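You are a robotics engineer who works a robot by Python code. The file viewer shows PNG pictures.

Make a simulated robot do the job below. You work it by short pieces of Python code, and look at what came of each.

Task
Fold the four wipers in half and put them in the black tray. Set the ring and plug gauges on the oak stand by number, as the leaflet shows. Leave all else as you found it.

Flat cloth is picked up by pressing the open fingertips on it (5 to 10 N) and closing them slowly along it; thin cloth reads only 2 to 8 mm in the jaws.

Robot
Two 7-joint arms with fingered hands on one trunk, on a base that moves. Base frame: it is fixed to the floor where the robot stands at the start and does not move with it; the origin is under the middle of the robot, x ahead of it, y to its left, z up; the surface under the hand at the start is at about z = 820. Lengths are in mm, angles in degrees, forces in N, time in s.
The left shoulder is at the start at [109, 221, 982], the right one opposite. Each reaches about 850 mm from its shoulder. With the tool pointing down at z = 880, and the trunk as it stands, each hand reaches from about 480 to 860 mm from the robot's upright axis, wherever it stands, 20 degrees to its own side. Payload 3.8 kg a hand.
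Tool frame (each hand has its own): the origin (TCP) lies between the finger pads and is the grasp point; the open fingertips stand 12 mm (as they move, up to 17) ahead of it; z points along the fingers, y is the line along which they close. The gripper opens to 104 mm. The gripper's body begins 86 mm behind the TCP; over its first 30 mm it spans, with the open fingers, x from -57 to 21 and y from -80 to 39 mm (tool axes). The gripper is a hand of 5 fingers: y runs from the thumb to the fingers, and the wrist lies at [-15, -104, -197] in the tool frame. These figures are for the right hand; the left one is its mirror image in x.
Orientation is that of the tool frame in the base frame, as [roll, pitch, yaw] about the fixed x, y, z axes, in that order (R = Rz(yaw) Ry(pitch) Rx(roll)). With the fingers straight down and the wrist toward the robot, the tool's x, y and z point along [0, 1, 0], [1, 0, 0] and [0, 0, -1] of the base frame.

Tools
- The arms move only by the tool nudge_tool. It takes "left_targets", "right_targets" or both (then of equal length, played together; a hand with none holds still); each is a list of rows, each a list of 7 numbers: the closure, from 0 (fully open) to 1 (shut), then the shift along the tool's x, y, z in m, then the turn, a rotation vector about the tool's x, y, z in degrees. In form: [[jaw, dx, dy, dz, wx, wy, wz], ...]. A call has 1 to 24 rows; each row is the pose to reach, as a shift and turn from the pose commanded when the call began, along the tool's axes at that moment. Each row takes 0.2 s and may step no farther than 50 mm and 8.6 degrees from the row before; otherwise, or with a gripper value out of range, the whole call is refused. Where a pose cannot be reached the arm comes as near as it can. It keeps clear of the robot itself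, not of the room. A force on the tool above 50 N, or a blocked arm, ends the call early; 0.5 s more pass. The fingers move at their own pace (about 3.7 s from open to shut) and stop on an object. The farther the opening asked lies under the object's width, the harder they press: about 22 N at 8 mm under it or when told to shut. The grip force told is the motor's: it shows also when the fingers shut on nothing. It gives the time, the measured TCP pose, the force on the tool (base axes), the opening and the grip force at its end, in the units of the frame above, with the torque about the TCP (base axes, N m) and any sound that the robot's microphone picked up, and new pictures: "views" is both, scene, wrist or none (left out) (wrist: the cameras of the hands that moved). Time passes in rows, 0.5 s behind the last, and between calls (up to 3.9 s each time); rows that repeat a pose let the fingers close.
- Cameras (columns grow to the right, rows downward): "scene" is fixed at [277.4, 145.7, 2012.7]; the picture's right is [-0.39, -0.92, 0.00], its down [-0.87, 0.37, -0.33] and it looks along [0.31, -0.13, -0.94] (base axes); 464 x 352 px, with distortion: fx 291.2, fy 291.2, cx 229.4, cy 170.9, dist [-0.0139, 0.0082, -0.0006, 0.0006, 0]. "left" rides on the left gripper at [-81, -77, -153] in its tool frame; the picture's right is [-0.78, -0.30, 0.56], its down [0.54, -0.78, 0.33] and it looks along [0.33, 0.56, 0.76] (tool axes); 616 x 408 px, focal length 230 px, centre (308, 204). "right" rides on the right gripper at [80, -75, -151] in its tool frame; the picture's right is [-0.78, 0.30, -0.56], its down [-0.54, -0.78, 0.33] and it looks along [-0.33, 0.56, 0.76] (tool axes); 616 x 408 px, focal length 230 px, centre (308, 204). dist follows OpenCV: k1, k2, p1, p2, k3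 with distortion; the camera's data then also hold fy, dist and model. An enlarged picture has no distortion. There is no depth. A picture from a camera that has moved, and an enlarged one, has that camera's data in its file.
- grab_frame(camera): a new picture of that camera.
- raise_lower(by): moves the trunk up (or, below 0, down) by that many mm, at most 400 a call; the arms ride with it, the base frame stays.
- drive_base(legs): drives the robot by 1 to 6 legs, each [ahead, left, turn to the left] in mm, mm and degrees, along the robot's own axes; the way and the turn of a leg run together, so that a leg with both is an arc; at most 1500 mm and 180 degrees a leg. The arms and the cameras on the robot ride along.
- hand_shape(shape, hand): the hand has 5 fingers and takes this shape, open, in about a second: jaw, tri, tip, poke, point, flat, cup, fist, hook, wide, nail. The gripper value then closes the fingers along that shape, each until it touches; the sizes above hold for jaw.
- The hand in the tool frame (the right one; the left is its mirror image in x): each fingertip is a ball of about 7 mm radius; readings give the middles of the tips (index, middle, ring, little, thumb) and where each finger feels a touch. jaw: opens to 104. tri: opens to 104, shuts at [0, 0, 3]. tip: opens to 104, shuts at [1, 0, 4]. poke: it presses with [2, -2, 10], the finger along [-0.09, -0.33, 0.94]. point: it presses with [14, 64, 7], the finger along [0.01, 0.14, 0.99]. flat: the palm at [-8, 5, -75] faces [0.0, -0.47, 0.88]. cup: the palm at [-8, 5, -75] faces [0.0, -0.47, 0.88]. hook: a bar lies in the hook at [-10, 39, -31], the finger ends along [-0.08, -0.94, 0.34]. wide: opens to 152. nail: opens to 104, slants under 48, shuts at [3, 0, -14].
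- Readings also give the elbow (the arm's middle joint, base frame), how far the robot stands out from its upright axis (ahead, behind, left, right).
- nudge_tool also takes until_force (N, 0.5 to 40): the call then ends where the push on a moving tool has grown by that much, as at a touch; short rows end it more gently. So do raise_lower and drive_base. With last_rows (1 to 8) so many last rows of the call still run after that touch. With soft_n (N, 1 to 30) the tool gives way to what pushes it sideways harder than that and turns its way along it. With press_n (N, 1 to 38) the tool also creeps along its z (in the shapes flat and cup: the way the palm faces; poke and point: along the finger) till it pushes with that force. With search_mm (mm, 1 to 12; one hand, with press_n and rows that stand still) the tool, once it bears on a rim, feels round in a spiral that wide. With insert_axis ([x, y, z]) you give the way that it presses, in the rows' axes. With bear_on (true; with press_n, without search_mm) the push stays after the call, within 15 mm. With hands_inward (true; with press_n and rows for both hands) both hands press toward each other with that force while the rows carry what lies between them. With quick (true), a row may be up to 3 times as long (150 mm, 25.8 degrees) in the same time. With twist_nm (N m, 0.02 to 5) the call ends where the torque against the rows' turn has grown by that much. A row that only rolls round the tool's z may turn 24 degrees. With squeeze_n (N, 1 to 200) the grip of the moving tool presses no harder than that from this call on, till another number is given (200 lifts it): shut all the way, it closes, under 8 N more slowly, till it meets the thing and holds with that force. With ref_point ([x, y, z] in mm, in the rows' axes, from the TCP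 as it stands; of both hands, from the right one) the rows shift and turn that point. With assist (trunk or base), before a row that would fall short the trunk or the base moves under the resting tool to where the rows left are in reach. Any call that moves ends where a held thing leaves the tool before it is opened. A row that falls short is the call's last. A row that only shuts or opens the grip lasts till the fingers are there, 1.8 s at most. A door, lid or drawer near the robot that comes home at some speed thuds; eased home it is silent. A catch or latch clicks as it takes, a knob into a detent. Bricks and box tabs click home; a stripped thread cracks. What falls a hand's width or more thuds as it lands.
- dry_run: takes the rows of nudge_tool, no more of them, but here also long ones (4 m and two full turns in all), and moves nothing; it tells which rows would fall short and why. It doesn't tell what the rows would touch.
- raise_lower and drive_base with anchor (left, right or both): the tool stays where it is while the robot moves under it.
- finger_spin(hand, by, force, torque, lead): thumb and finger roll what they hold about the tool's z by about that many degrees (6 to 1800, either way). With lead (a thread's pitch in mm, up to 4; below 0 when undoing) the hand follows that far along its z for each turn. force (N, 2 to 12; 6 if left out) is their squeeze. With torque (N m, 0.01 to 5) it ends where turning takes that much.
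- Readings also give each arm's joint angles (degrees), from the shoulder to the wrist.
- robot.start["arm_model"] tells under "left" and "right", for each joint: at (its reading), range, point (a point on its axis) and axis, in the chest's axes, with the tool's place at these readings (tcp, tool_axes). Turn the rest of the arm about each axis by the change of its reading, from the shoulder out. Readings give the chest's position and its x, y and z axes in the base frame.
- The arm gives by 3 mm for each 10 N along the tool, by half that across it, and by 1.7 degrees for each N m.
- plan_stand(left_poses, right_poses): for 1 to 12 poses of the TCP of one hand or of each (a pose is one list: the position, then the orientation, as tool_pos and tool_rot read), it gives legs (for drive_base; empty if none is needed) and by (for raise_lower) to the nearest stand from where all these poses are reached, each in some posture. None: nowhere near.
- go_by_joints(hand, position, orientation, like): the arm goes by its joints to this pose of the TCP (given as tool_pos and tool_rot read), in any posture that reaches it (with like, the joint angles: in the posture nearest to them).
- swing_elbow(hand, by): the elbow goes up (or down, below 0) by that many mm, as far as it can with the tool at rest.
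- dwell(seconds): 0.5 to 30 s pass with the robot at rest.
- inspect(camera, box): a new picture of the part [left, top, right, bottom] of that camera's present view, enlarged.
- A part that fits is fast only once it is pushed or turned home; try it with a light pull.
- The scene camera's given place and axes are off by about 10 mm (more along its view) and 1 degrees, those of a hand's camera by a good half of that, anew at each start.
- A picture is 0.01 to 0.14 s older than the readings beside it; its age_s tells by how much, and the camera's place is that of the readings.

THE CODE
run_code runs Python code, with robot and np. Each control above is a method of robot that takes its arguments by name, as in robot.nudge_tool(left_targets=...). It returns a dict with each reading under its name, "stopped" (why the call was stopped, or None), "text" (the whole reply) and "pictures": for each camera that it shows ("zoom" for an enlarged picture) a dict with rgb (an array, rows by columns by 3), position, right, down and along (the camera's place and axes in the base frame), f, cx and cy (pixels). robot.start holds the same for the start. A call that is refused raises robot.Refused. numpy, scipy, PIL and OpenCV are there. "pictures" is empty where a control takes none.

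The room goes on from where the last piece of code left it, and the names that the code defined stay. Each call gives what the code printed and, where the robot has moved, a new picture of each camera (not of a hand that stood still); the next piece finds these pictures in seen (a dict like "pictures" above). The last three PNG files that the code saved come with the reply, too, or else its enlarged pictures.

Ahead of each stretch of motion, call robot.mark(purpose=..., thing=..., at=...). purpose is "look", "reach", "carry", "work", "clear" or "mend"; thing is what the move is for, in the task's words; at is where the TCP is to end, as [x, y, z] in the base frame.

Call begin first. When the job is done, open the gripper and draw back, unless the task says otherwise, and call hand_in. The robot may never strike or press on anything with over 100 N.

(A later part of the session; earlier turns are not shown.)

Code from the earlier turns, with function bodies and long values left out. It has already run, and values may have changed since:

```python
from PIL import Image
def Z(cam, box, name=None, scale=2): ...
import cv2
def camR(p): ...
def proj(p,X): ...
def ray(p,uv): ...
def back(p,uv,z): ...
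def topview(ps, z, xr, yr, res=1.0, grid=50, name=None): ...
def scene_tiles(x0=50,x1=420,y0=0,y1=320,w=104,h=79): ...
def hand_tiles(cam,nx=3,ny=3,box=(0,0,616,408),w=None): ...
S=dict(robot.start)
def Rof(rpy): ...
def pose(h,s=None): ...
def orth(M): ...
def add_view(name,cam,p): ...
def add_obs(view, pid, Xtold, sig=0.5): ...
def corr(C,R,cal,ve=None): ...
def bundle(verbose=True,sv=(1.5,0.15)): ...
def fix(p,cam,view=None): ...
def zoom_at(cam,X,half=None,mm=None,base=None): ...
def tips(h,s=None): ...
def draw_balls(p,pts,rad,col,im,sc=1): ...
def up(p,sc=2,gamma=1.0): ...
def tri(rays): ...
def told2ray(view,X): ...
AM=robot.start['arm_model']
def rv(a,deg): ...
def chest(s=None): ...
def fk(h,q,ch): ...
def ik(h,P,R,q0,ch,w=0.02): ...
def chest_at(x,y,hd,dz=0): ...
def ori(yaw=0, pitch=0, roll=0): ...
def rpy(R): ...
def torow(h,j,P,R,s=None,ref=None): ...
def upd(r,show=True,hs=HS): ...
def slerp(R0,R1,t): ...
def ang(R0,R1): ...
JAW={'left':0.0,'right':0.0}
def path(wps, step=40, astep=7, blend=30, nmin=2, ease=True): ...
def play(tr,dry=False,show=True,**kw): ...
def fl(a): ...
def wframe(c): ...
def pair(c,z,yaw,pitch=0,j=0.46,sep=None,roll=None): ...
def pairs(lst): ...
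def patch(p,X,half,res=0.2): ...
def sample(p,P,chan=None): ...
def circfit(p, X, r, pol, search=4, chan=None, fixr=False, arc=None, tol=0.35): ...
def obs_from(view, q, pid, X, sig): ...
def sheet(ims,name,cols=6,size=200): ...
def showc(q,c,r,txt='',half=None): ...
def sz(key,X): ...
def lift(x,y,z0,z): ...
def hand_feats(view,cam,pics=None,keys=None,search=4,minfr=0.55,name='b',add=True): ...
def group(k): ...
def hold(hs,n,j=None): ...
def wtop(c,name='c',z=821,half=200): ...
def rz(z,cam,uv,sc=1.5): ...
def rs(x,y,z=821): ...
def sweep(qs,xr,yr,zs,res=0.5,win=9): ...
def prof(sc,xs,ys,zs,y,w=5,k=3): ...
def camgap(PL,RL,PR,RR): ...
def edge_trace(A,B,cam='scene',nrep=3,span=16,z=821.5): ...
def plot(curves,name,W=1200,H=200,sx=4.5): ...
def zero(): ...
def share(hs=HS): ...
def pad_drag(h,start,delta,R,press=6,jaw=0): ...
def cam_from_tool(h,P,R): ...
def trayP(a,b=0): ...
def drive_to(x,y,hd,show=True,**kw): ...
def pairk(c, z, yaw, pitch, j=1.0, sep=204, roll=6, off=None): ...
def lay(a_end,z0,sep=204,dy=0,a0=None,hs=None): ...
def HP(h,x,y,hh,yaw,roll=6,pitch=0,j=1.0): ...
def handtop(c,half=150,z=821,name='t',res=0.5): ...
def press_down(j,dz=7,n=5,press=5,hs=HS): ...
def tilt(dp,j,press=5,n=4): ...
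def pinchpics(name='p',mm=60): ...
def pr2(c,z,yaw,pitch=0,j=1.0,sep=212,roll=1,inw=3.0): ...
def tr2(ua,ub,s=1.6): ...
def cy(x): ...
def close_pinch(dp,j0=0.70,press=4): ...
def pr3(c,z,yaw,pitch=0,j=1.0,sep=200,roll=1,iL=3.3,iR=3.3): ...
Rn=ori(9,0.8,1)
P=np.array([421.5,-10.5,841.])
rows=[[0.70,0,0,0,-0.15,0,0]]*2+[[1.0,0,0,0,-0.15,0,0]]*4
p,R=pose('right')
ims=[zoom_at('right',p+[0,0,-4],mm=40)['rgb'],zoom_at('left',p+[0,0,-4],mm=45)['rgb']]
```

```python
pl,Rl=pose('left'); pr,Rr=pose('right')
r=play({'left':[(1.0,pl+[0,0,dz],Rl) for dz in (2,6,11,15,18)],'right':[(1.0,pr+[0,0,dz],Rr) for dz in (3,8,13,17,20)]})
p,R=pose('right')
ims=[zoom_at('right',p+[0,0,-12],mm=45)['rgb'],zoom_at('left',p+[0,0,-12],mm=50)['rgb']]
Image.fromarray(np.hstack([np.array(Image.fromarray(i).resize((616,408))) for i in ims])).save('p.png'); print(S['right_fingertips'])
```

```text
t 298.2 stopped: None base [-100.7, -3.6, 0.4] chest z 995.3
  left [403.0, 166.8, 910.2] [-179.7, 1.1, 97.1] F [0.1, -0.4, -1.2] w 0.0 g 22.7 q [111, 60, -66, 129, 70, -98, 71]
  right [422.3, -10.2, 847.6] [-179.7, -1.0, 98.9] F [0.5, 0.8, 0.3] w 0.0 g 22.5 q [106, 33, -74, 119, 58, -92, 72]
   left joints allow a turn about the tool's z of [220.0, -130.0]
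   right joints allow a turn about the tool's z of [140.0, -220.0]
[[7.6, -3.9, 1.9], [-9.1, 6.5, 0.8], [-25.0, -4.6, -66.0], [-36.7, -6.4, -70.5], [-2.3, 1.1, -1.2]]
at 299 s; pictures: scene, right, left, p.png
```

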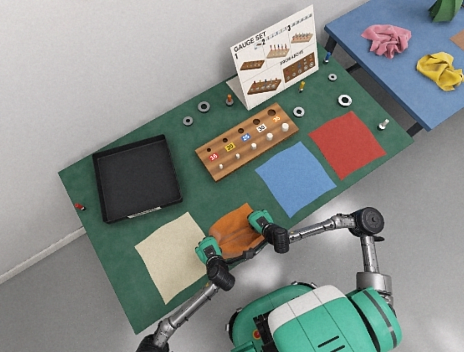

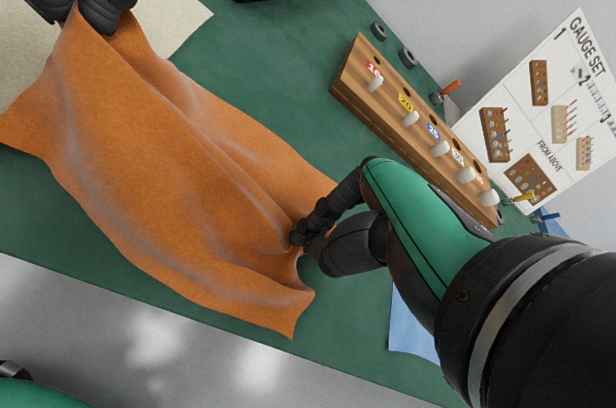

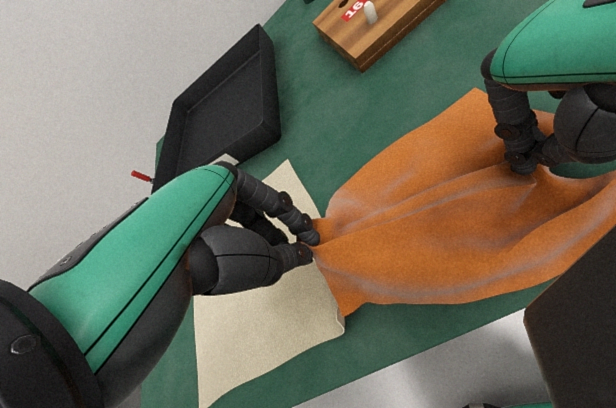

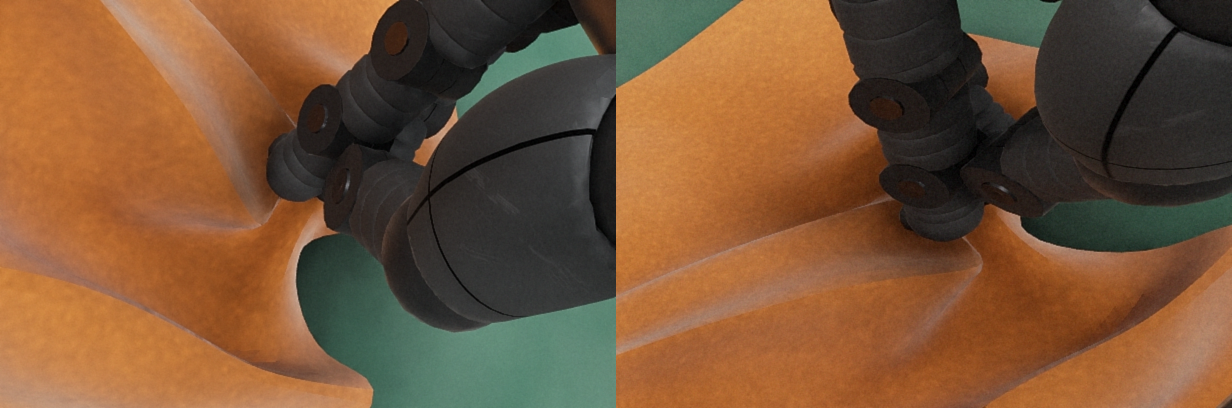

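```python
robot.mark(purpose='work',thing='orange wiper',at=[440,-30,1005])
pl,Rl=pose('left'); pr,Rr=pose('right')
K=dict(sep=188,roll=4,iL=6,iR=7)
w1={'left':(1.0,pl+[1,-2,6],ori(2,0,-3.5)),'right':(1.0,pr+[1,-6,18],ori(13,0,3.5))}
w2=pr3((416,68),935,6,0,**K); w3=pr3((440,60),1005,3,0,**K)
tr=path(pairs([w1,w2,w3]),step=20,astep=4,blend=12)
gaps=[round(camgap(a[1],a[2],b[1],b[2])) for a,b in zip(tr['left'],tr['right'])]
print(len(tr['left']),gaps,[round(np.linalg.norm(a[1]-b[1])) for a,b in zip(tr['left'],tr['right'])])
if min(gaps)>10: r=play(tr)
b_=robot.grab_frame(camera='scene')['pictures']['scene']; print(S['right_fingertips'])
```

```text
11 [26, 30, 30, 25, 24, 25, 25, 25, 25, 25, 25] [189, 189, 188, 187, 187, 188, 188, 188, 188, 188, 188]
t 301.2 stopped: None base [-100.7, -3.6, 0.4] chest z 995.4
  left [434.2, 154.2, 1005.0] [179.9, 4.3, 87.2] F [0.2, 0.3, -0.9] w 0.0 g 21.8 q [120, 53, -61, 113, 80, -97, 55]
  right [444.5, -33.9, 1005.3] [-179.8, -4.2, 99.9] F [0.3, 0.3, 0.2] w 0.0 g 22.1 q [119, 31, -62, 104, 73, -99, 60]
   left joints allow a turn about the tool's z of [130.0, -120.0]
   right joints allow a turn about the tool's z of [110.0, -130.0]
[[7.6, -3.9, 1.9], [-9.1, 6.5, 0.8], [-25.0, -4.6, -66.0], [-36.7, -6.4, -70.5], [-2.0, 1.0, -2.2]]
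at 302 s; pictures: scene, right, left
```

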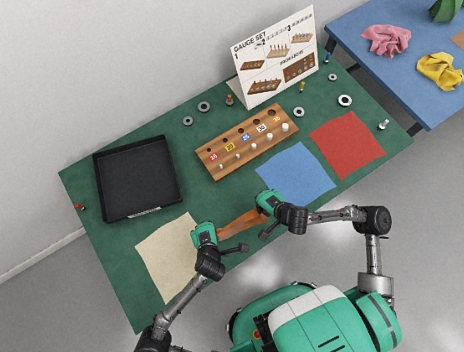

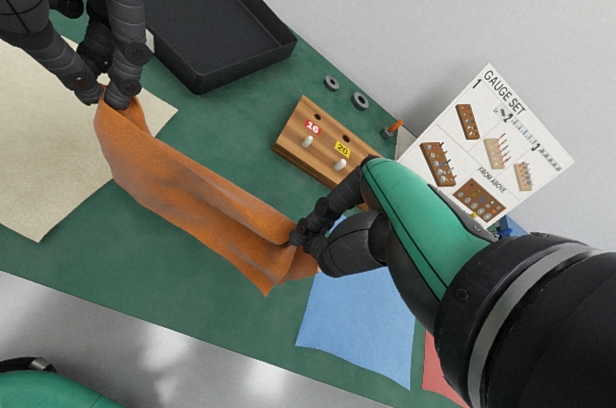

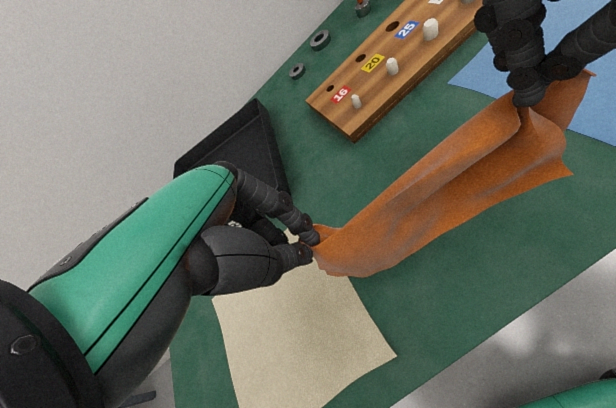

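```python
za=fix(zoom_at('right',[440,40,930],mm=130),'right'); zb=fix(zoom_at('left',[440,60,930],mm=130),'left')
Image.fromarray(np.vstack([np.array(Image.fromarray(i['rgb']).resize((924,612),Image.LANCZOS)) for i in (za,zb)])).save('p.png')
z=zoom_at('scene',[440,60,940],mm=130,base=b_); Image.fromarray(z['rgb']).resize((928,704),Image.LANCZOS).save('s.png')
```

```text
at 303 s; pictures: p.png, s.png
```

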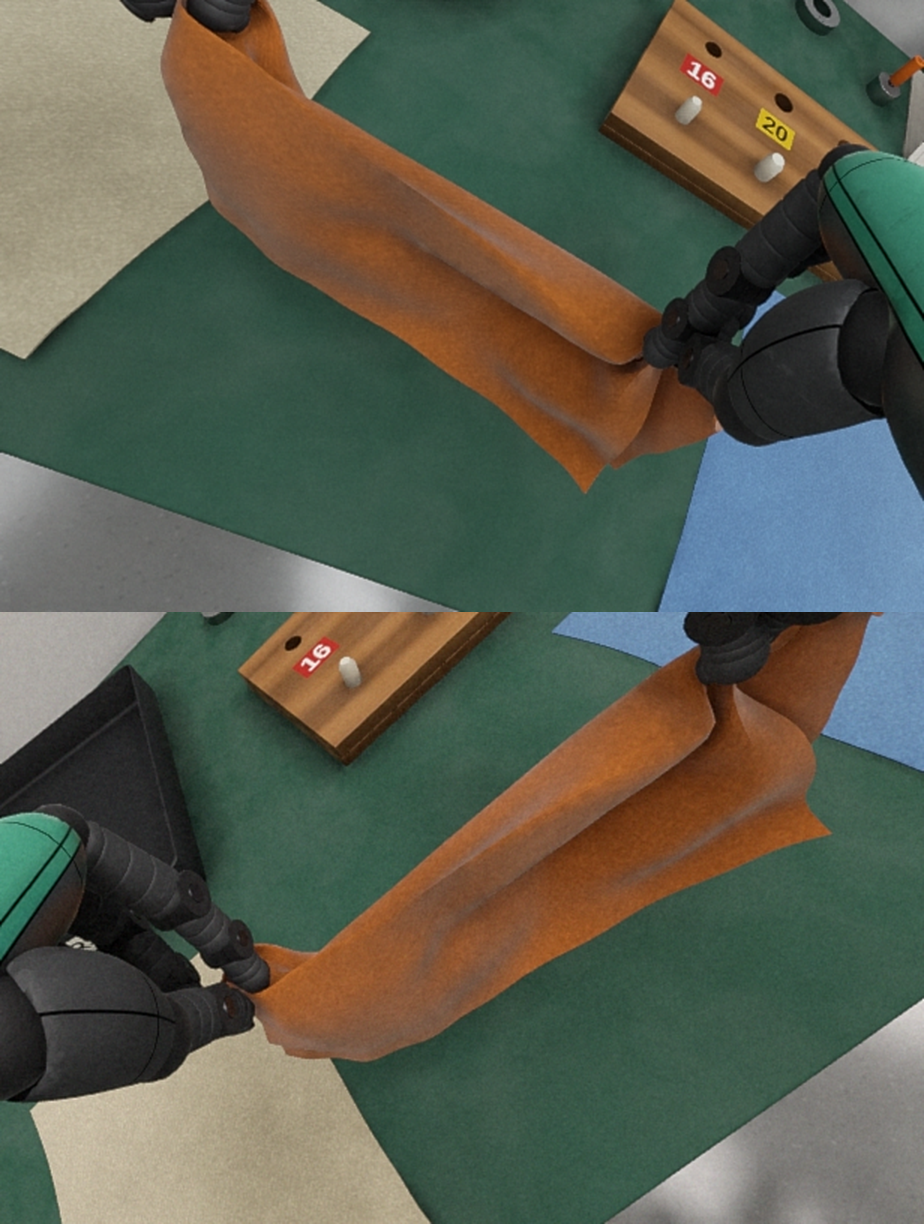

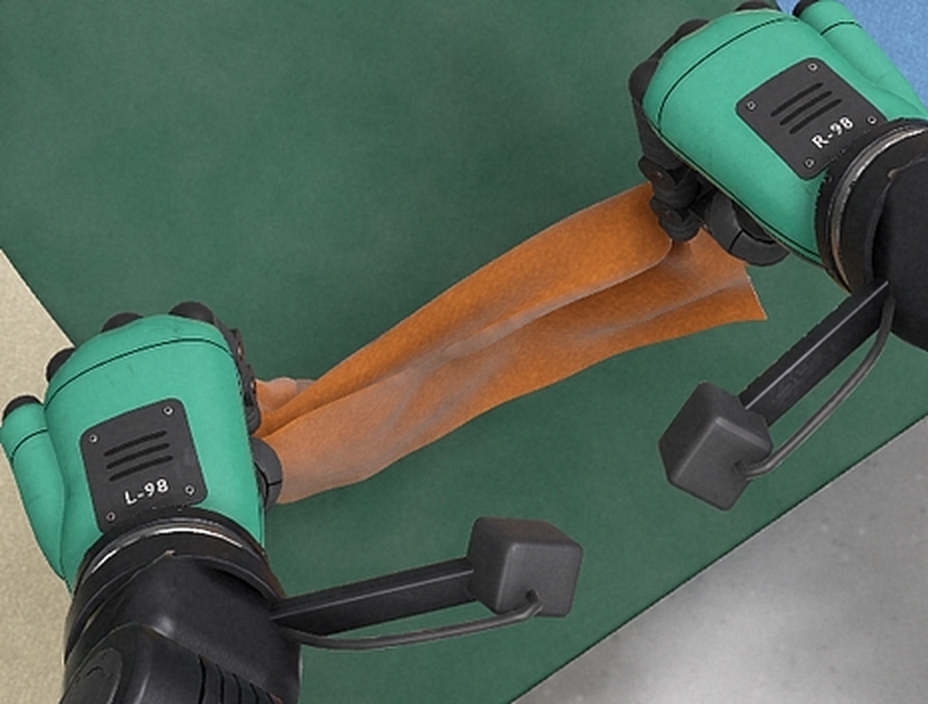

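```python
robot.mark(purpose='carry',thing='orange wiper',at=[494,-58,1005])
K=dict(sep=208,roll=3,iL=4,iR=5)
tr=path(pairs([pr3((503,44),1005,-4.9,0,**K)]),step=18,astep=4)
r=play(tr); print(S['right_fingertips'])
def hangpics(mm=130):
    c=(pose('left')[0]+pose('right')[0])/2-[0,0,70]
    za=fix(zoom_at('right',c+[0,-10,0],mm=mm),'right'); zb=fix(zoom_at('left',c+[0,10,0],mm=mm),'left')
    bb=robot.grab_frame(camera='scene')['pictures']['scene']; z=zoom_at('scene',c,mm=130,base=bb)
    Image.fromarray(np.vstack([np.array(Image.fromarray(i['rgb']).resize((924,612),Image.LANCZOS)) for i in (za,zb)])).save('p.png')
    Image.fromarray(z['rgb']).resize((928,704),Image.LANCZOS).save('s.png'); return za,zb
za,zb=hangpics()
```

```text
t 304.3 stopped: stopped in row 6 (right hand): the held thing left the tool; the commanded pose is now the measured one base [-100.7, -3.5, 0.4] chest z 996.6
  left [499.3, 148.5, 1004.2] [-179.7, 2.9, 82.0] F [-0.1, -0.4, -0.4] w 0.0 g 22.2 q [118, 45, -63, 98, 76, -93, 43]
  right [485.7, -55.1, 1004.9] [-179.9, -3.2, 92.0] F [0.1, 0.1, 0.3] w 1.9 g 19.6 q [120, 30, -65, 97, 69, -100, 60]
   left joints allow a turn about the tool's z of [110.0, -110.0]
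   right joints allow a turn about the tool's z of [100.0, -130.0]
   stopped in row 6 (right hand) the held thing left the tool; the commanded pose is now the measured one
[[4.2, -2.8, 2.3], [-9.0, 8.2, 1.8], [-25.0, -4.6, -66.0], [-36.7, -6.4, -70.5], [-4.3, 2.1, -2.7]]
at 306 s; pictures: scene, right, left, p.png, s.png
```

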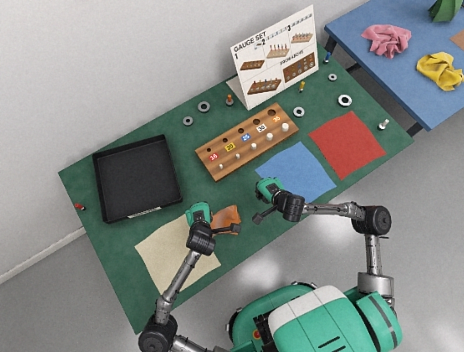

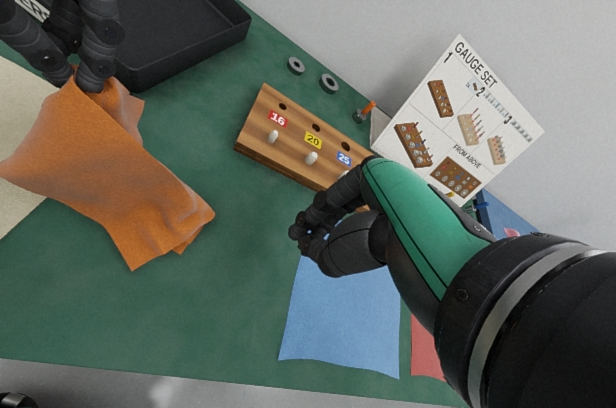

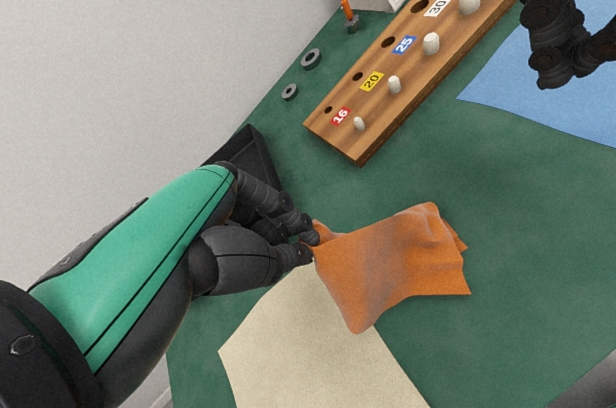

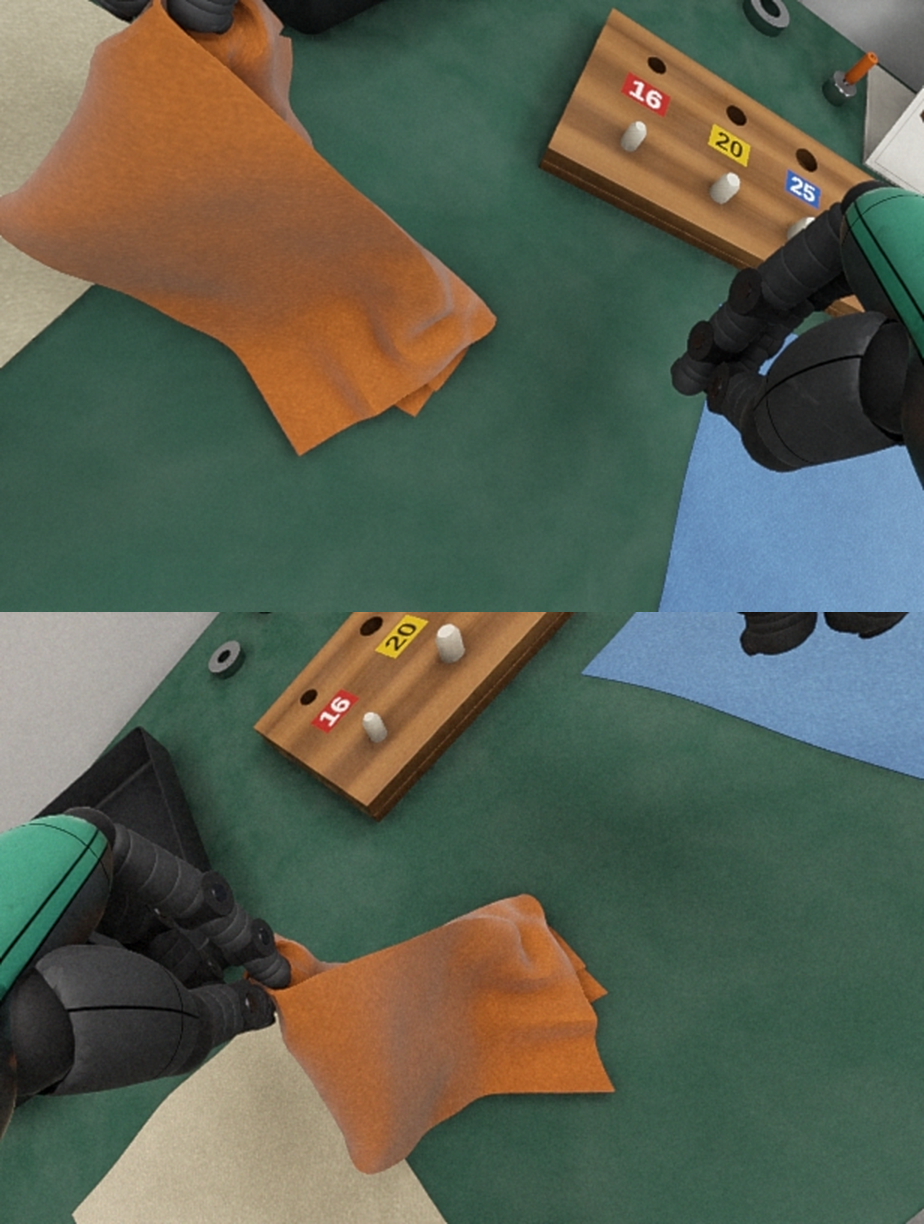

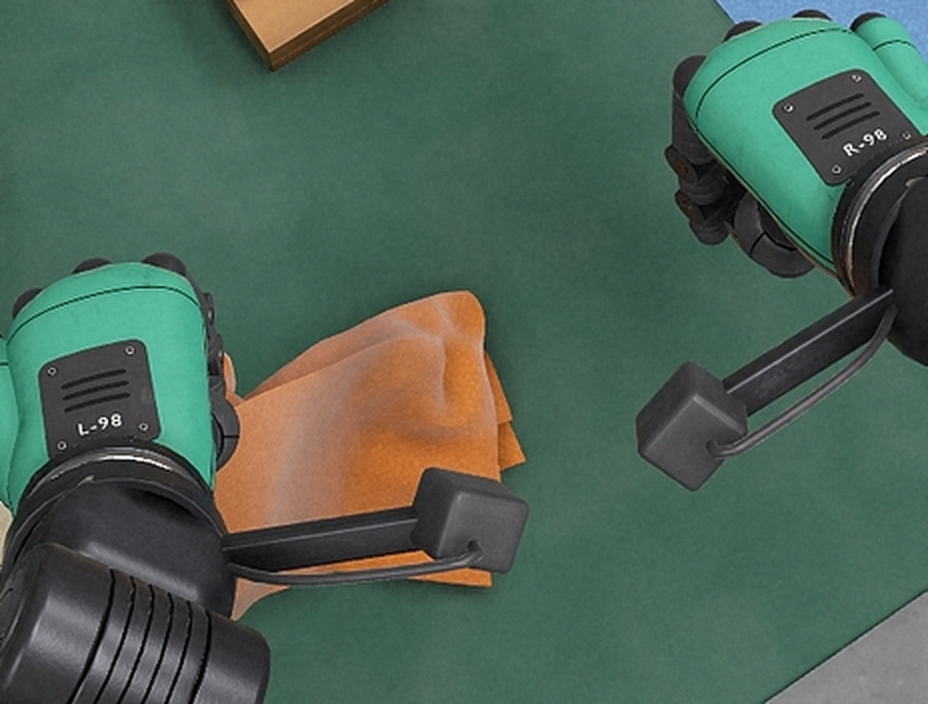

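```python
c=[490,60,830]
za=fix(zoom_at('right',c,mm=80),'right'); zb=fix(zoom_at('left',c,mm=80),'left')
Image.fromarray(np.vstack([np.array(Image.fromarray(i['rgb']).resize((924,612),Image.LANCZOS)) for i in (za,zb)])).save('p.png')
ims=[]
for q in (za,zb):
    topview(q,823,(400,580),(-20,180),0.4,25,'_t'); ims.append(np.array(Image.open('_t.png')))
b_=robot.grab_frame(camera='scene')['pictures']['scene']
q=fix(zoom_at('scene',c,mm=110,base=b_),'scene'); topview(q,823,(400,580),(-20,180),0.4,25,'_t'); ims.append(np.array(Image.open('_t.png')))
import os; os.remove('_t.png')
Image.fromarray(np.hstack(ims)).save('t.png')
```

```text
at 307 s; pictures: p.png, t.png
```

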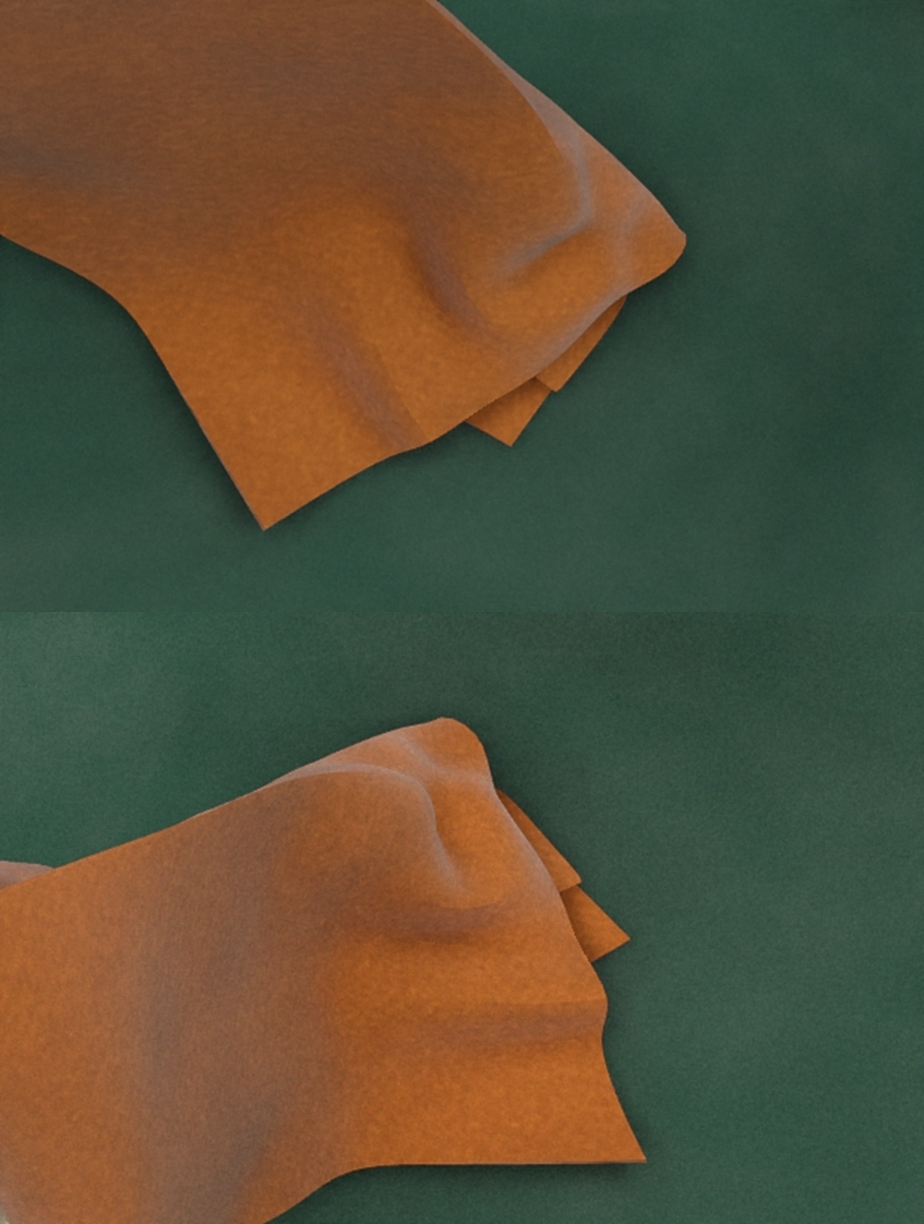

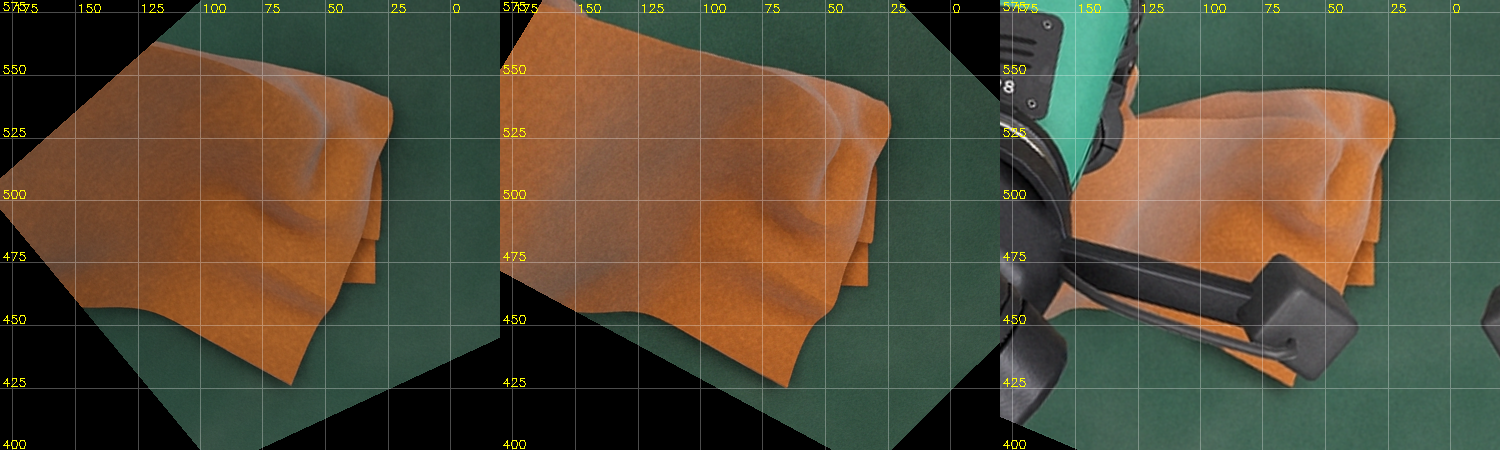

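```python
robot.mark(purpose='mend',thing='orange wiper',at=[505,0,950])
wp={'left':[(1.0,np.array([505,135,1098.]),ori(-3,0,0))],'right':[(0.45,np.array([505,-5,950.]),ori(0,0,45))]}
tr=path(wp,step=22,astep=6)
print(len(tr['left']),[round(camgap(a[1],a[2],b[1],b[2])) for a,b in zip(tr['left'],tr['right'])])
play(tr,dry=True)
q=np.array(S['right_joint angles']); ch=chest()
for P,R in [((505,-5,950),ori(0,0,45)),((505,90,905),ori(0,0,55)),((505,90,905),ori(0,0,70))]:
    q,e1,e2=ik('right',np.array(P,float),R,q,ch); print(q.round(),round(e1,1),round(e2,1))
print(AM['right']['range'])
```

```text
9 [33, 38, 49, 62, 77, 95, 116, 132, 140]
['every row is in reach']
[ 94.  42. -54. 109.  68. -64.  78.] 0.0 0.0
[ 86.  30. -58. 107.  51. -54.  90.] 0.0 0.0
[ 75.  32. -54. 108.  49. -39.  93.] 0.0 0.0
[[-66.0, 170.0], [-23.0, 147.0], [-147.0, 147.0], [2.0, 144.0], [-164.0, 164.0], [-115.0, 115.0], [-172.0, 172.0]]
at 307 s; pictures: scene
```

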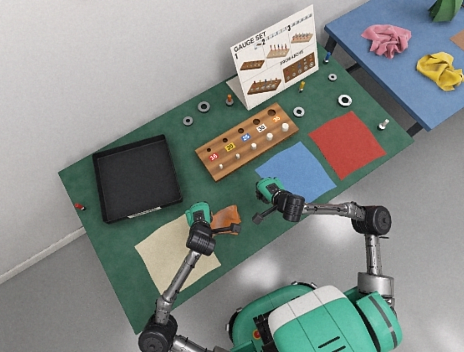

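```python
r=play(tr)
c=[505,130,960]
za=fix(zoom_at('right',c,mm=150),'right'); zb=fix(zoom_at('left',c,mm=120),'left')
Image.fromarray(np.vstack([np.array(Image.fromarray(i['rgb']).resize((924,612),Image.LANCZOS)) for i in (za,zb)])).save('p.png')
b_=robot.grab_frame(camera='scene')['pictures']['scene']; zc=fix(zoom_at('scene',c,mm=130,base=b_),'scene'); Image.fromarray(zc['rgb']).resize((928,704),Image.LANCZOS).save('s.png')
```

```text
t 309.3 stopped: None base [-100.8, -3.6, 0.4] chest z 997.4
  left [504.8, 135.1, 1097.4] [179.9, -0.2, 87.2] F [-0.1, 0.4, -0.4] w 0.0 g 21.7 q [131, 33, -64, 82, 75, -103, 42]
  right [504.7, -4.8, 950.0] [179.9, -45.1, 90.0] F [0.1, 0.1, 0.2] w 54.3 g 0.1 q [94, 42, -54, 109, 68, -64, 78]
   left joints allow a turn about the tool's z of [90.0, -90.0]
   right joints allow a turn about the tool's z of [140.0, -160.0]
at 311 s; pictures: scene, right, left, p.png, s.png
```

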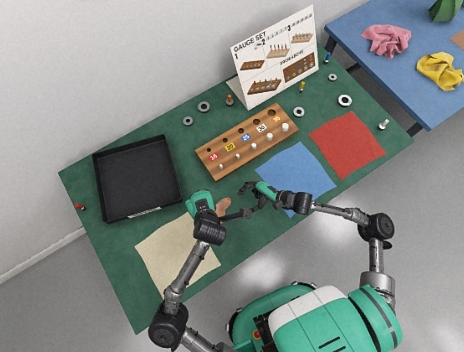

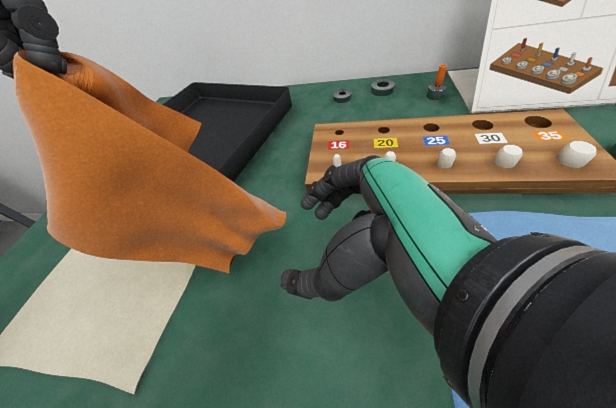

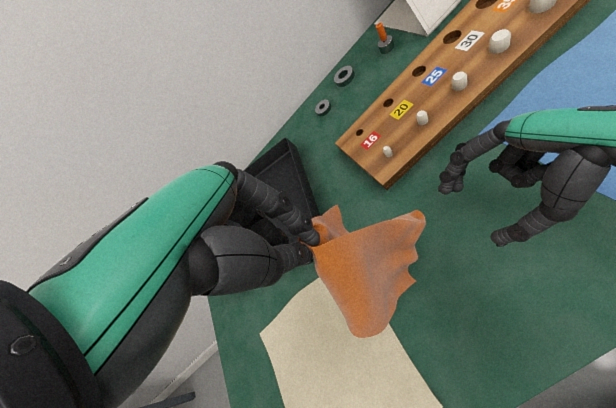

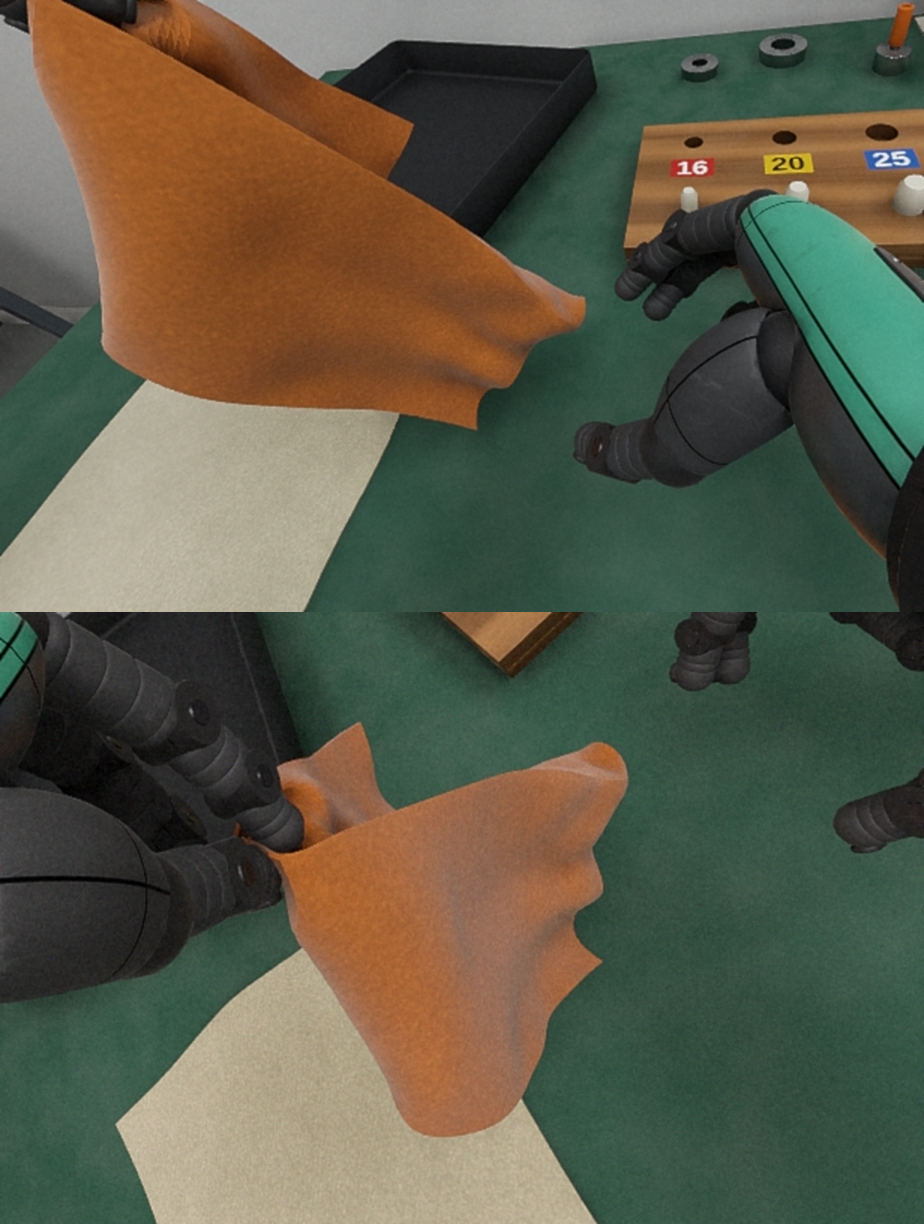

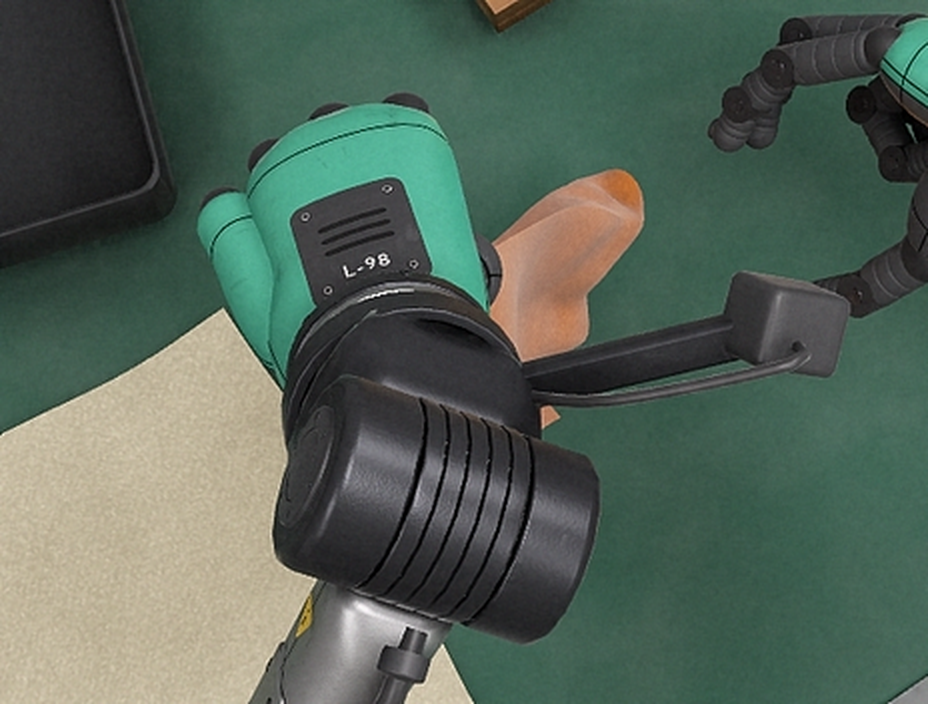

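```python
c0=[535,70,900]
za=fix(zoom_at('right',c0,mm=55),'right'); zb=fix(zoom_at('left',c0,mm=55),'left'); zc=fix(zoom_at('scene',c0,mm=55,base=b_),'scene')
def markimg(q,pts,s=1.5):
    im=np.array(Image.fromarray(q['rgb']).resize((int(q['rgb'].shape[1]*s),int(q['rgb'].shape[0]*s)),Image.LANCZOS))
    for k,X in pts.items():
        u=proj(q,np.array(X,float))*s; cv2.circle(im,(int(u[0]),int(u[1])),3,(0,255,255),-1); cv2.putText(im,str(k),(int(u[0])+5,int(u[1])-5),0,0.5,(0,255,255),1)
    return im
Image.fromarray(np.vstack([markimg(za,{}),markimg(zb,{})])).save('p.png'); Image.fromarray(markimg(zc,{},2)).save('s.png')
```

```text
at 311 s; pictures: p.png, s.png
```

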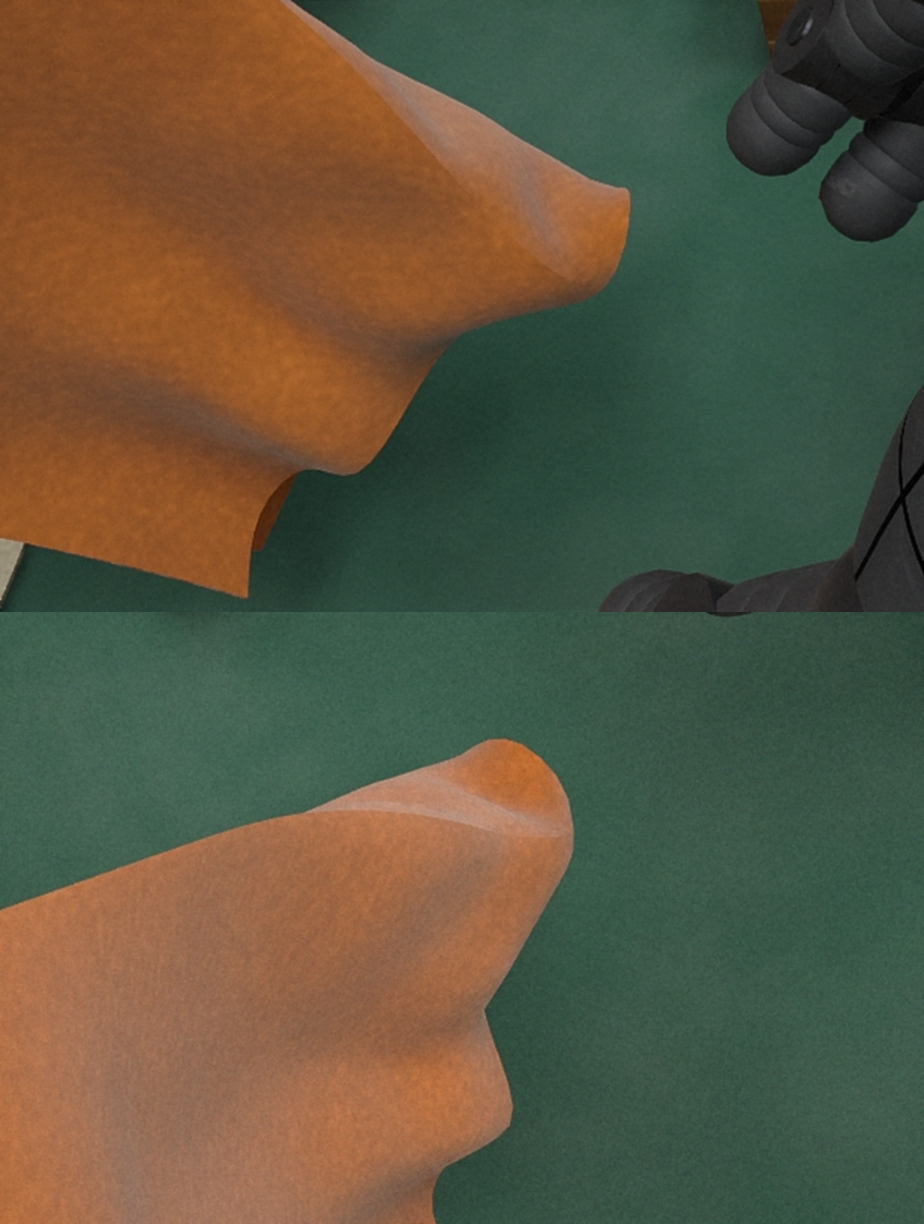

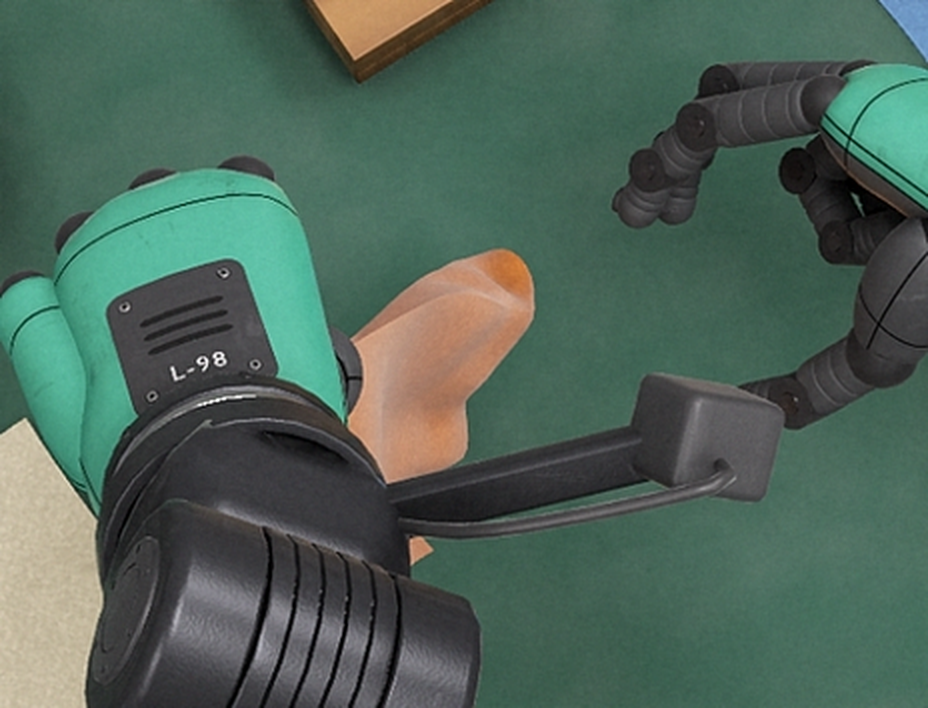

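```python
def tr3(ua,ub,uc=None):
    rs_=[(za['position'],ray(za,np.array(ua)/1.5)),(zb['position'],ray(zb,np.array(ub)/1.5))]
    if uc is not None: rs_.append((zc['position'],ray(zc,np.array(uc)/2)))
    return tri(rs_)
for nm,ua,ub,uc in [('tipfar',(629,189),(505,128),(505,250)),('tipnear',(598,292),(573,225),(534,310)),('notch',(450,338),(485,398),(466,400)),('bump',(352,474),(511,505),(466,455)),('ridge',(435,158),(370,200),None),('ridge2',(330,35),(250,210),None)]:
    X,e=tr3(ua,ub,uc); print(nm,X.round(1),np.round(e,1))
pl_=fix(robot.grab_frame(camera='left')['pictures']['left'],'left'); pr_=fix(robot.grab_frame(camera='right')['pictures']['right'],'right')
for nm,ua,ub in [('nr corner',(229,273),(417,280)),('fl corner',(201,123),(336,206))]:
    X,e=tri([(pr_['position'],ray(pr_,ua)),(pl_['position'],ray(pl_,ub))]); print(nm,X.round(1),np.round(e,1))
```

```text
tipfar [558.5  45.8 907.9] [1.9 2.3 0.5]
tipnear [538.   45.4 904.6] [2.7 2.6 0.8]
notch [524.2  75.  894. ] [7.1 3.7 3.5]
bump [504.9  83.2 887.1] [0.2 0.8 0.7]
ridge [549.2  72.  927.1] [1.3 1.3]
ridge2 [552.7  86.9 949.1] [1.2 1.2]
nr corner [484.1 103.  867.5] [0.6 0.6]
fl corner [ 575.5  117.9 1013.5] [2.4 2.4]
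at 311 s; pictures: none, as the robot has not moved
```

```python
Rg=ori(0,0,45)@rv([1,0,0],30); G=np.array([544,69,918.])
print(Rg.T.round(2))
robot.mark(purpose='mend',thing='orange wiper',at=[round(a) for a in G])
tr=path({'right':[(0.45,G-Rg[:,2]*62,Rg),(0.45,G-Rg[:,2]*2,Rg)]},step=22,astep=6,blend=18)
print(len(tr['right']),[round(camgap(*pose('left'),b[1],b[2])) for b in tr['right']])
play(tr,dry=True)
print(ik('right',G,Rg,np.array(S['right_joint angles']),chest()))
```

```text
[[ 0.   0.7  0.7]
 [ 0.9  0.3 -0.3]
 [-0.5  0.6 -0.6]]
10 [138, 137, 140, 149, 162, 178, 179, 175, 173, 173]
['every row is in reach']
(array([ 98.7,  12.7, -50.9,  61. ,  89.2, -79. ,  44.5]), np.float64(0.013936908517878575), np.float64(0.0076004071364423964))
at 311 s; pictures: scene
```

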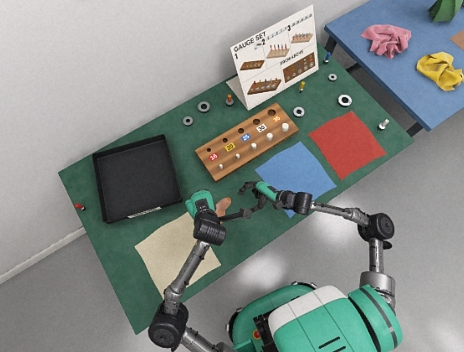

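```python
r=play(tr)
p,R=pose('right'); b_=robot.grab_frame(camera='scene')['pictures']['scene']
za=fix(zoom_at('right',p,mm=55),'right'); zb=fix(zoom_at('left',p,mm=55),'left'); zc=fix(zoom_at('scene',p,mm=55,base=b_),'scene')
pts={'G':p+R[:,2]*3}
Image.fromarray(np.vstack([markimg(za,pts),markimg(zb,pts)])).save('p.png'); Image.fromarray(markimg(zc,pts,2)).save('s.png')
```

```text
t 313.7 stopped: None base [-100.7, -3.6, 0.4] chest z 997.4
  right [545.2, 67.5, 919.7] [-150.2, -44.9, 90.2] F [0.1, 0.6, 0.0] w 54.8 g 0.0 q [100, 14, -54, 61, 92, -78, 44]
   right joints allow a turn about the tool's z of [50.0, -60.0]
at 314 s; pictures: scene, right, p.png, s.png
```

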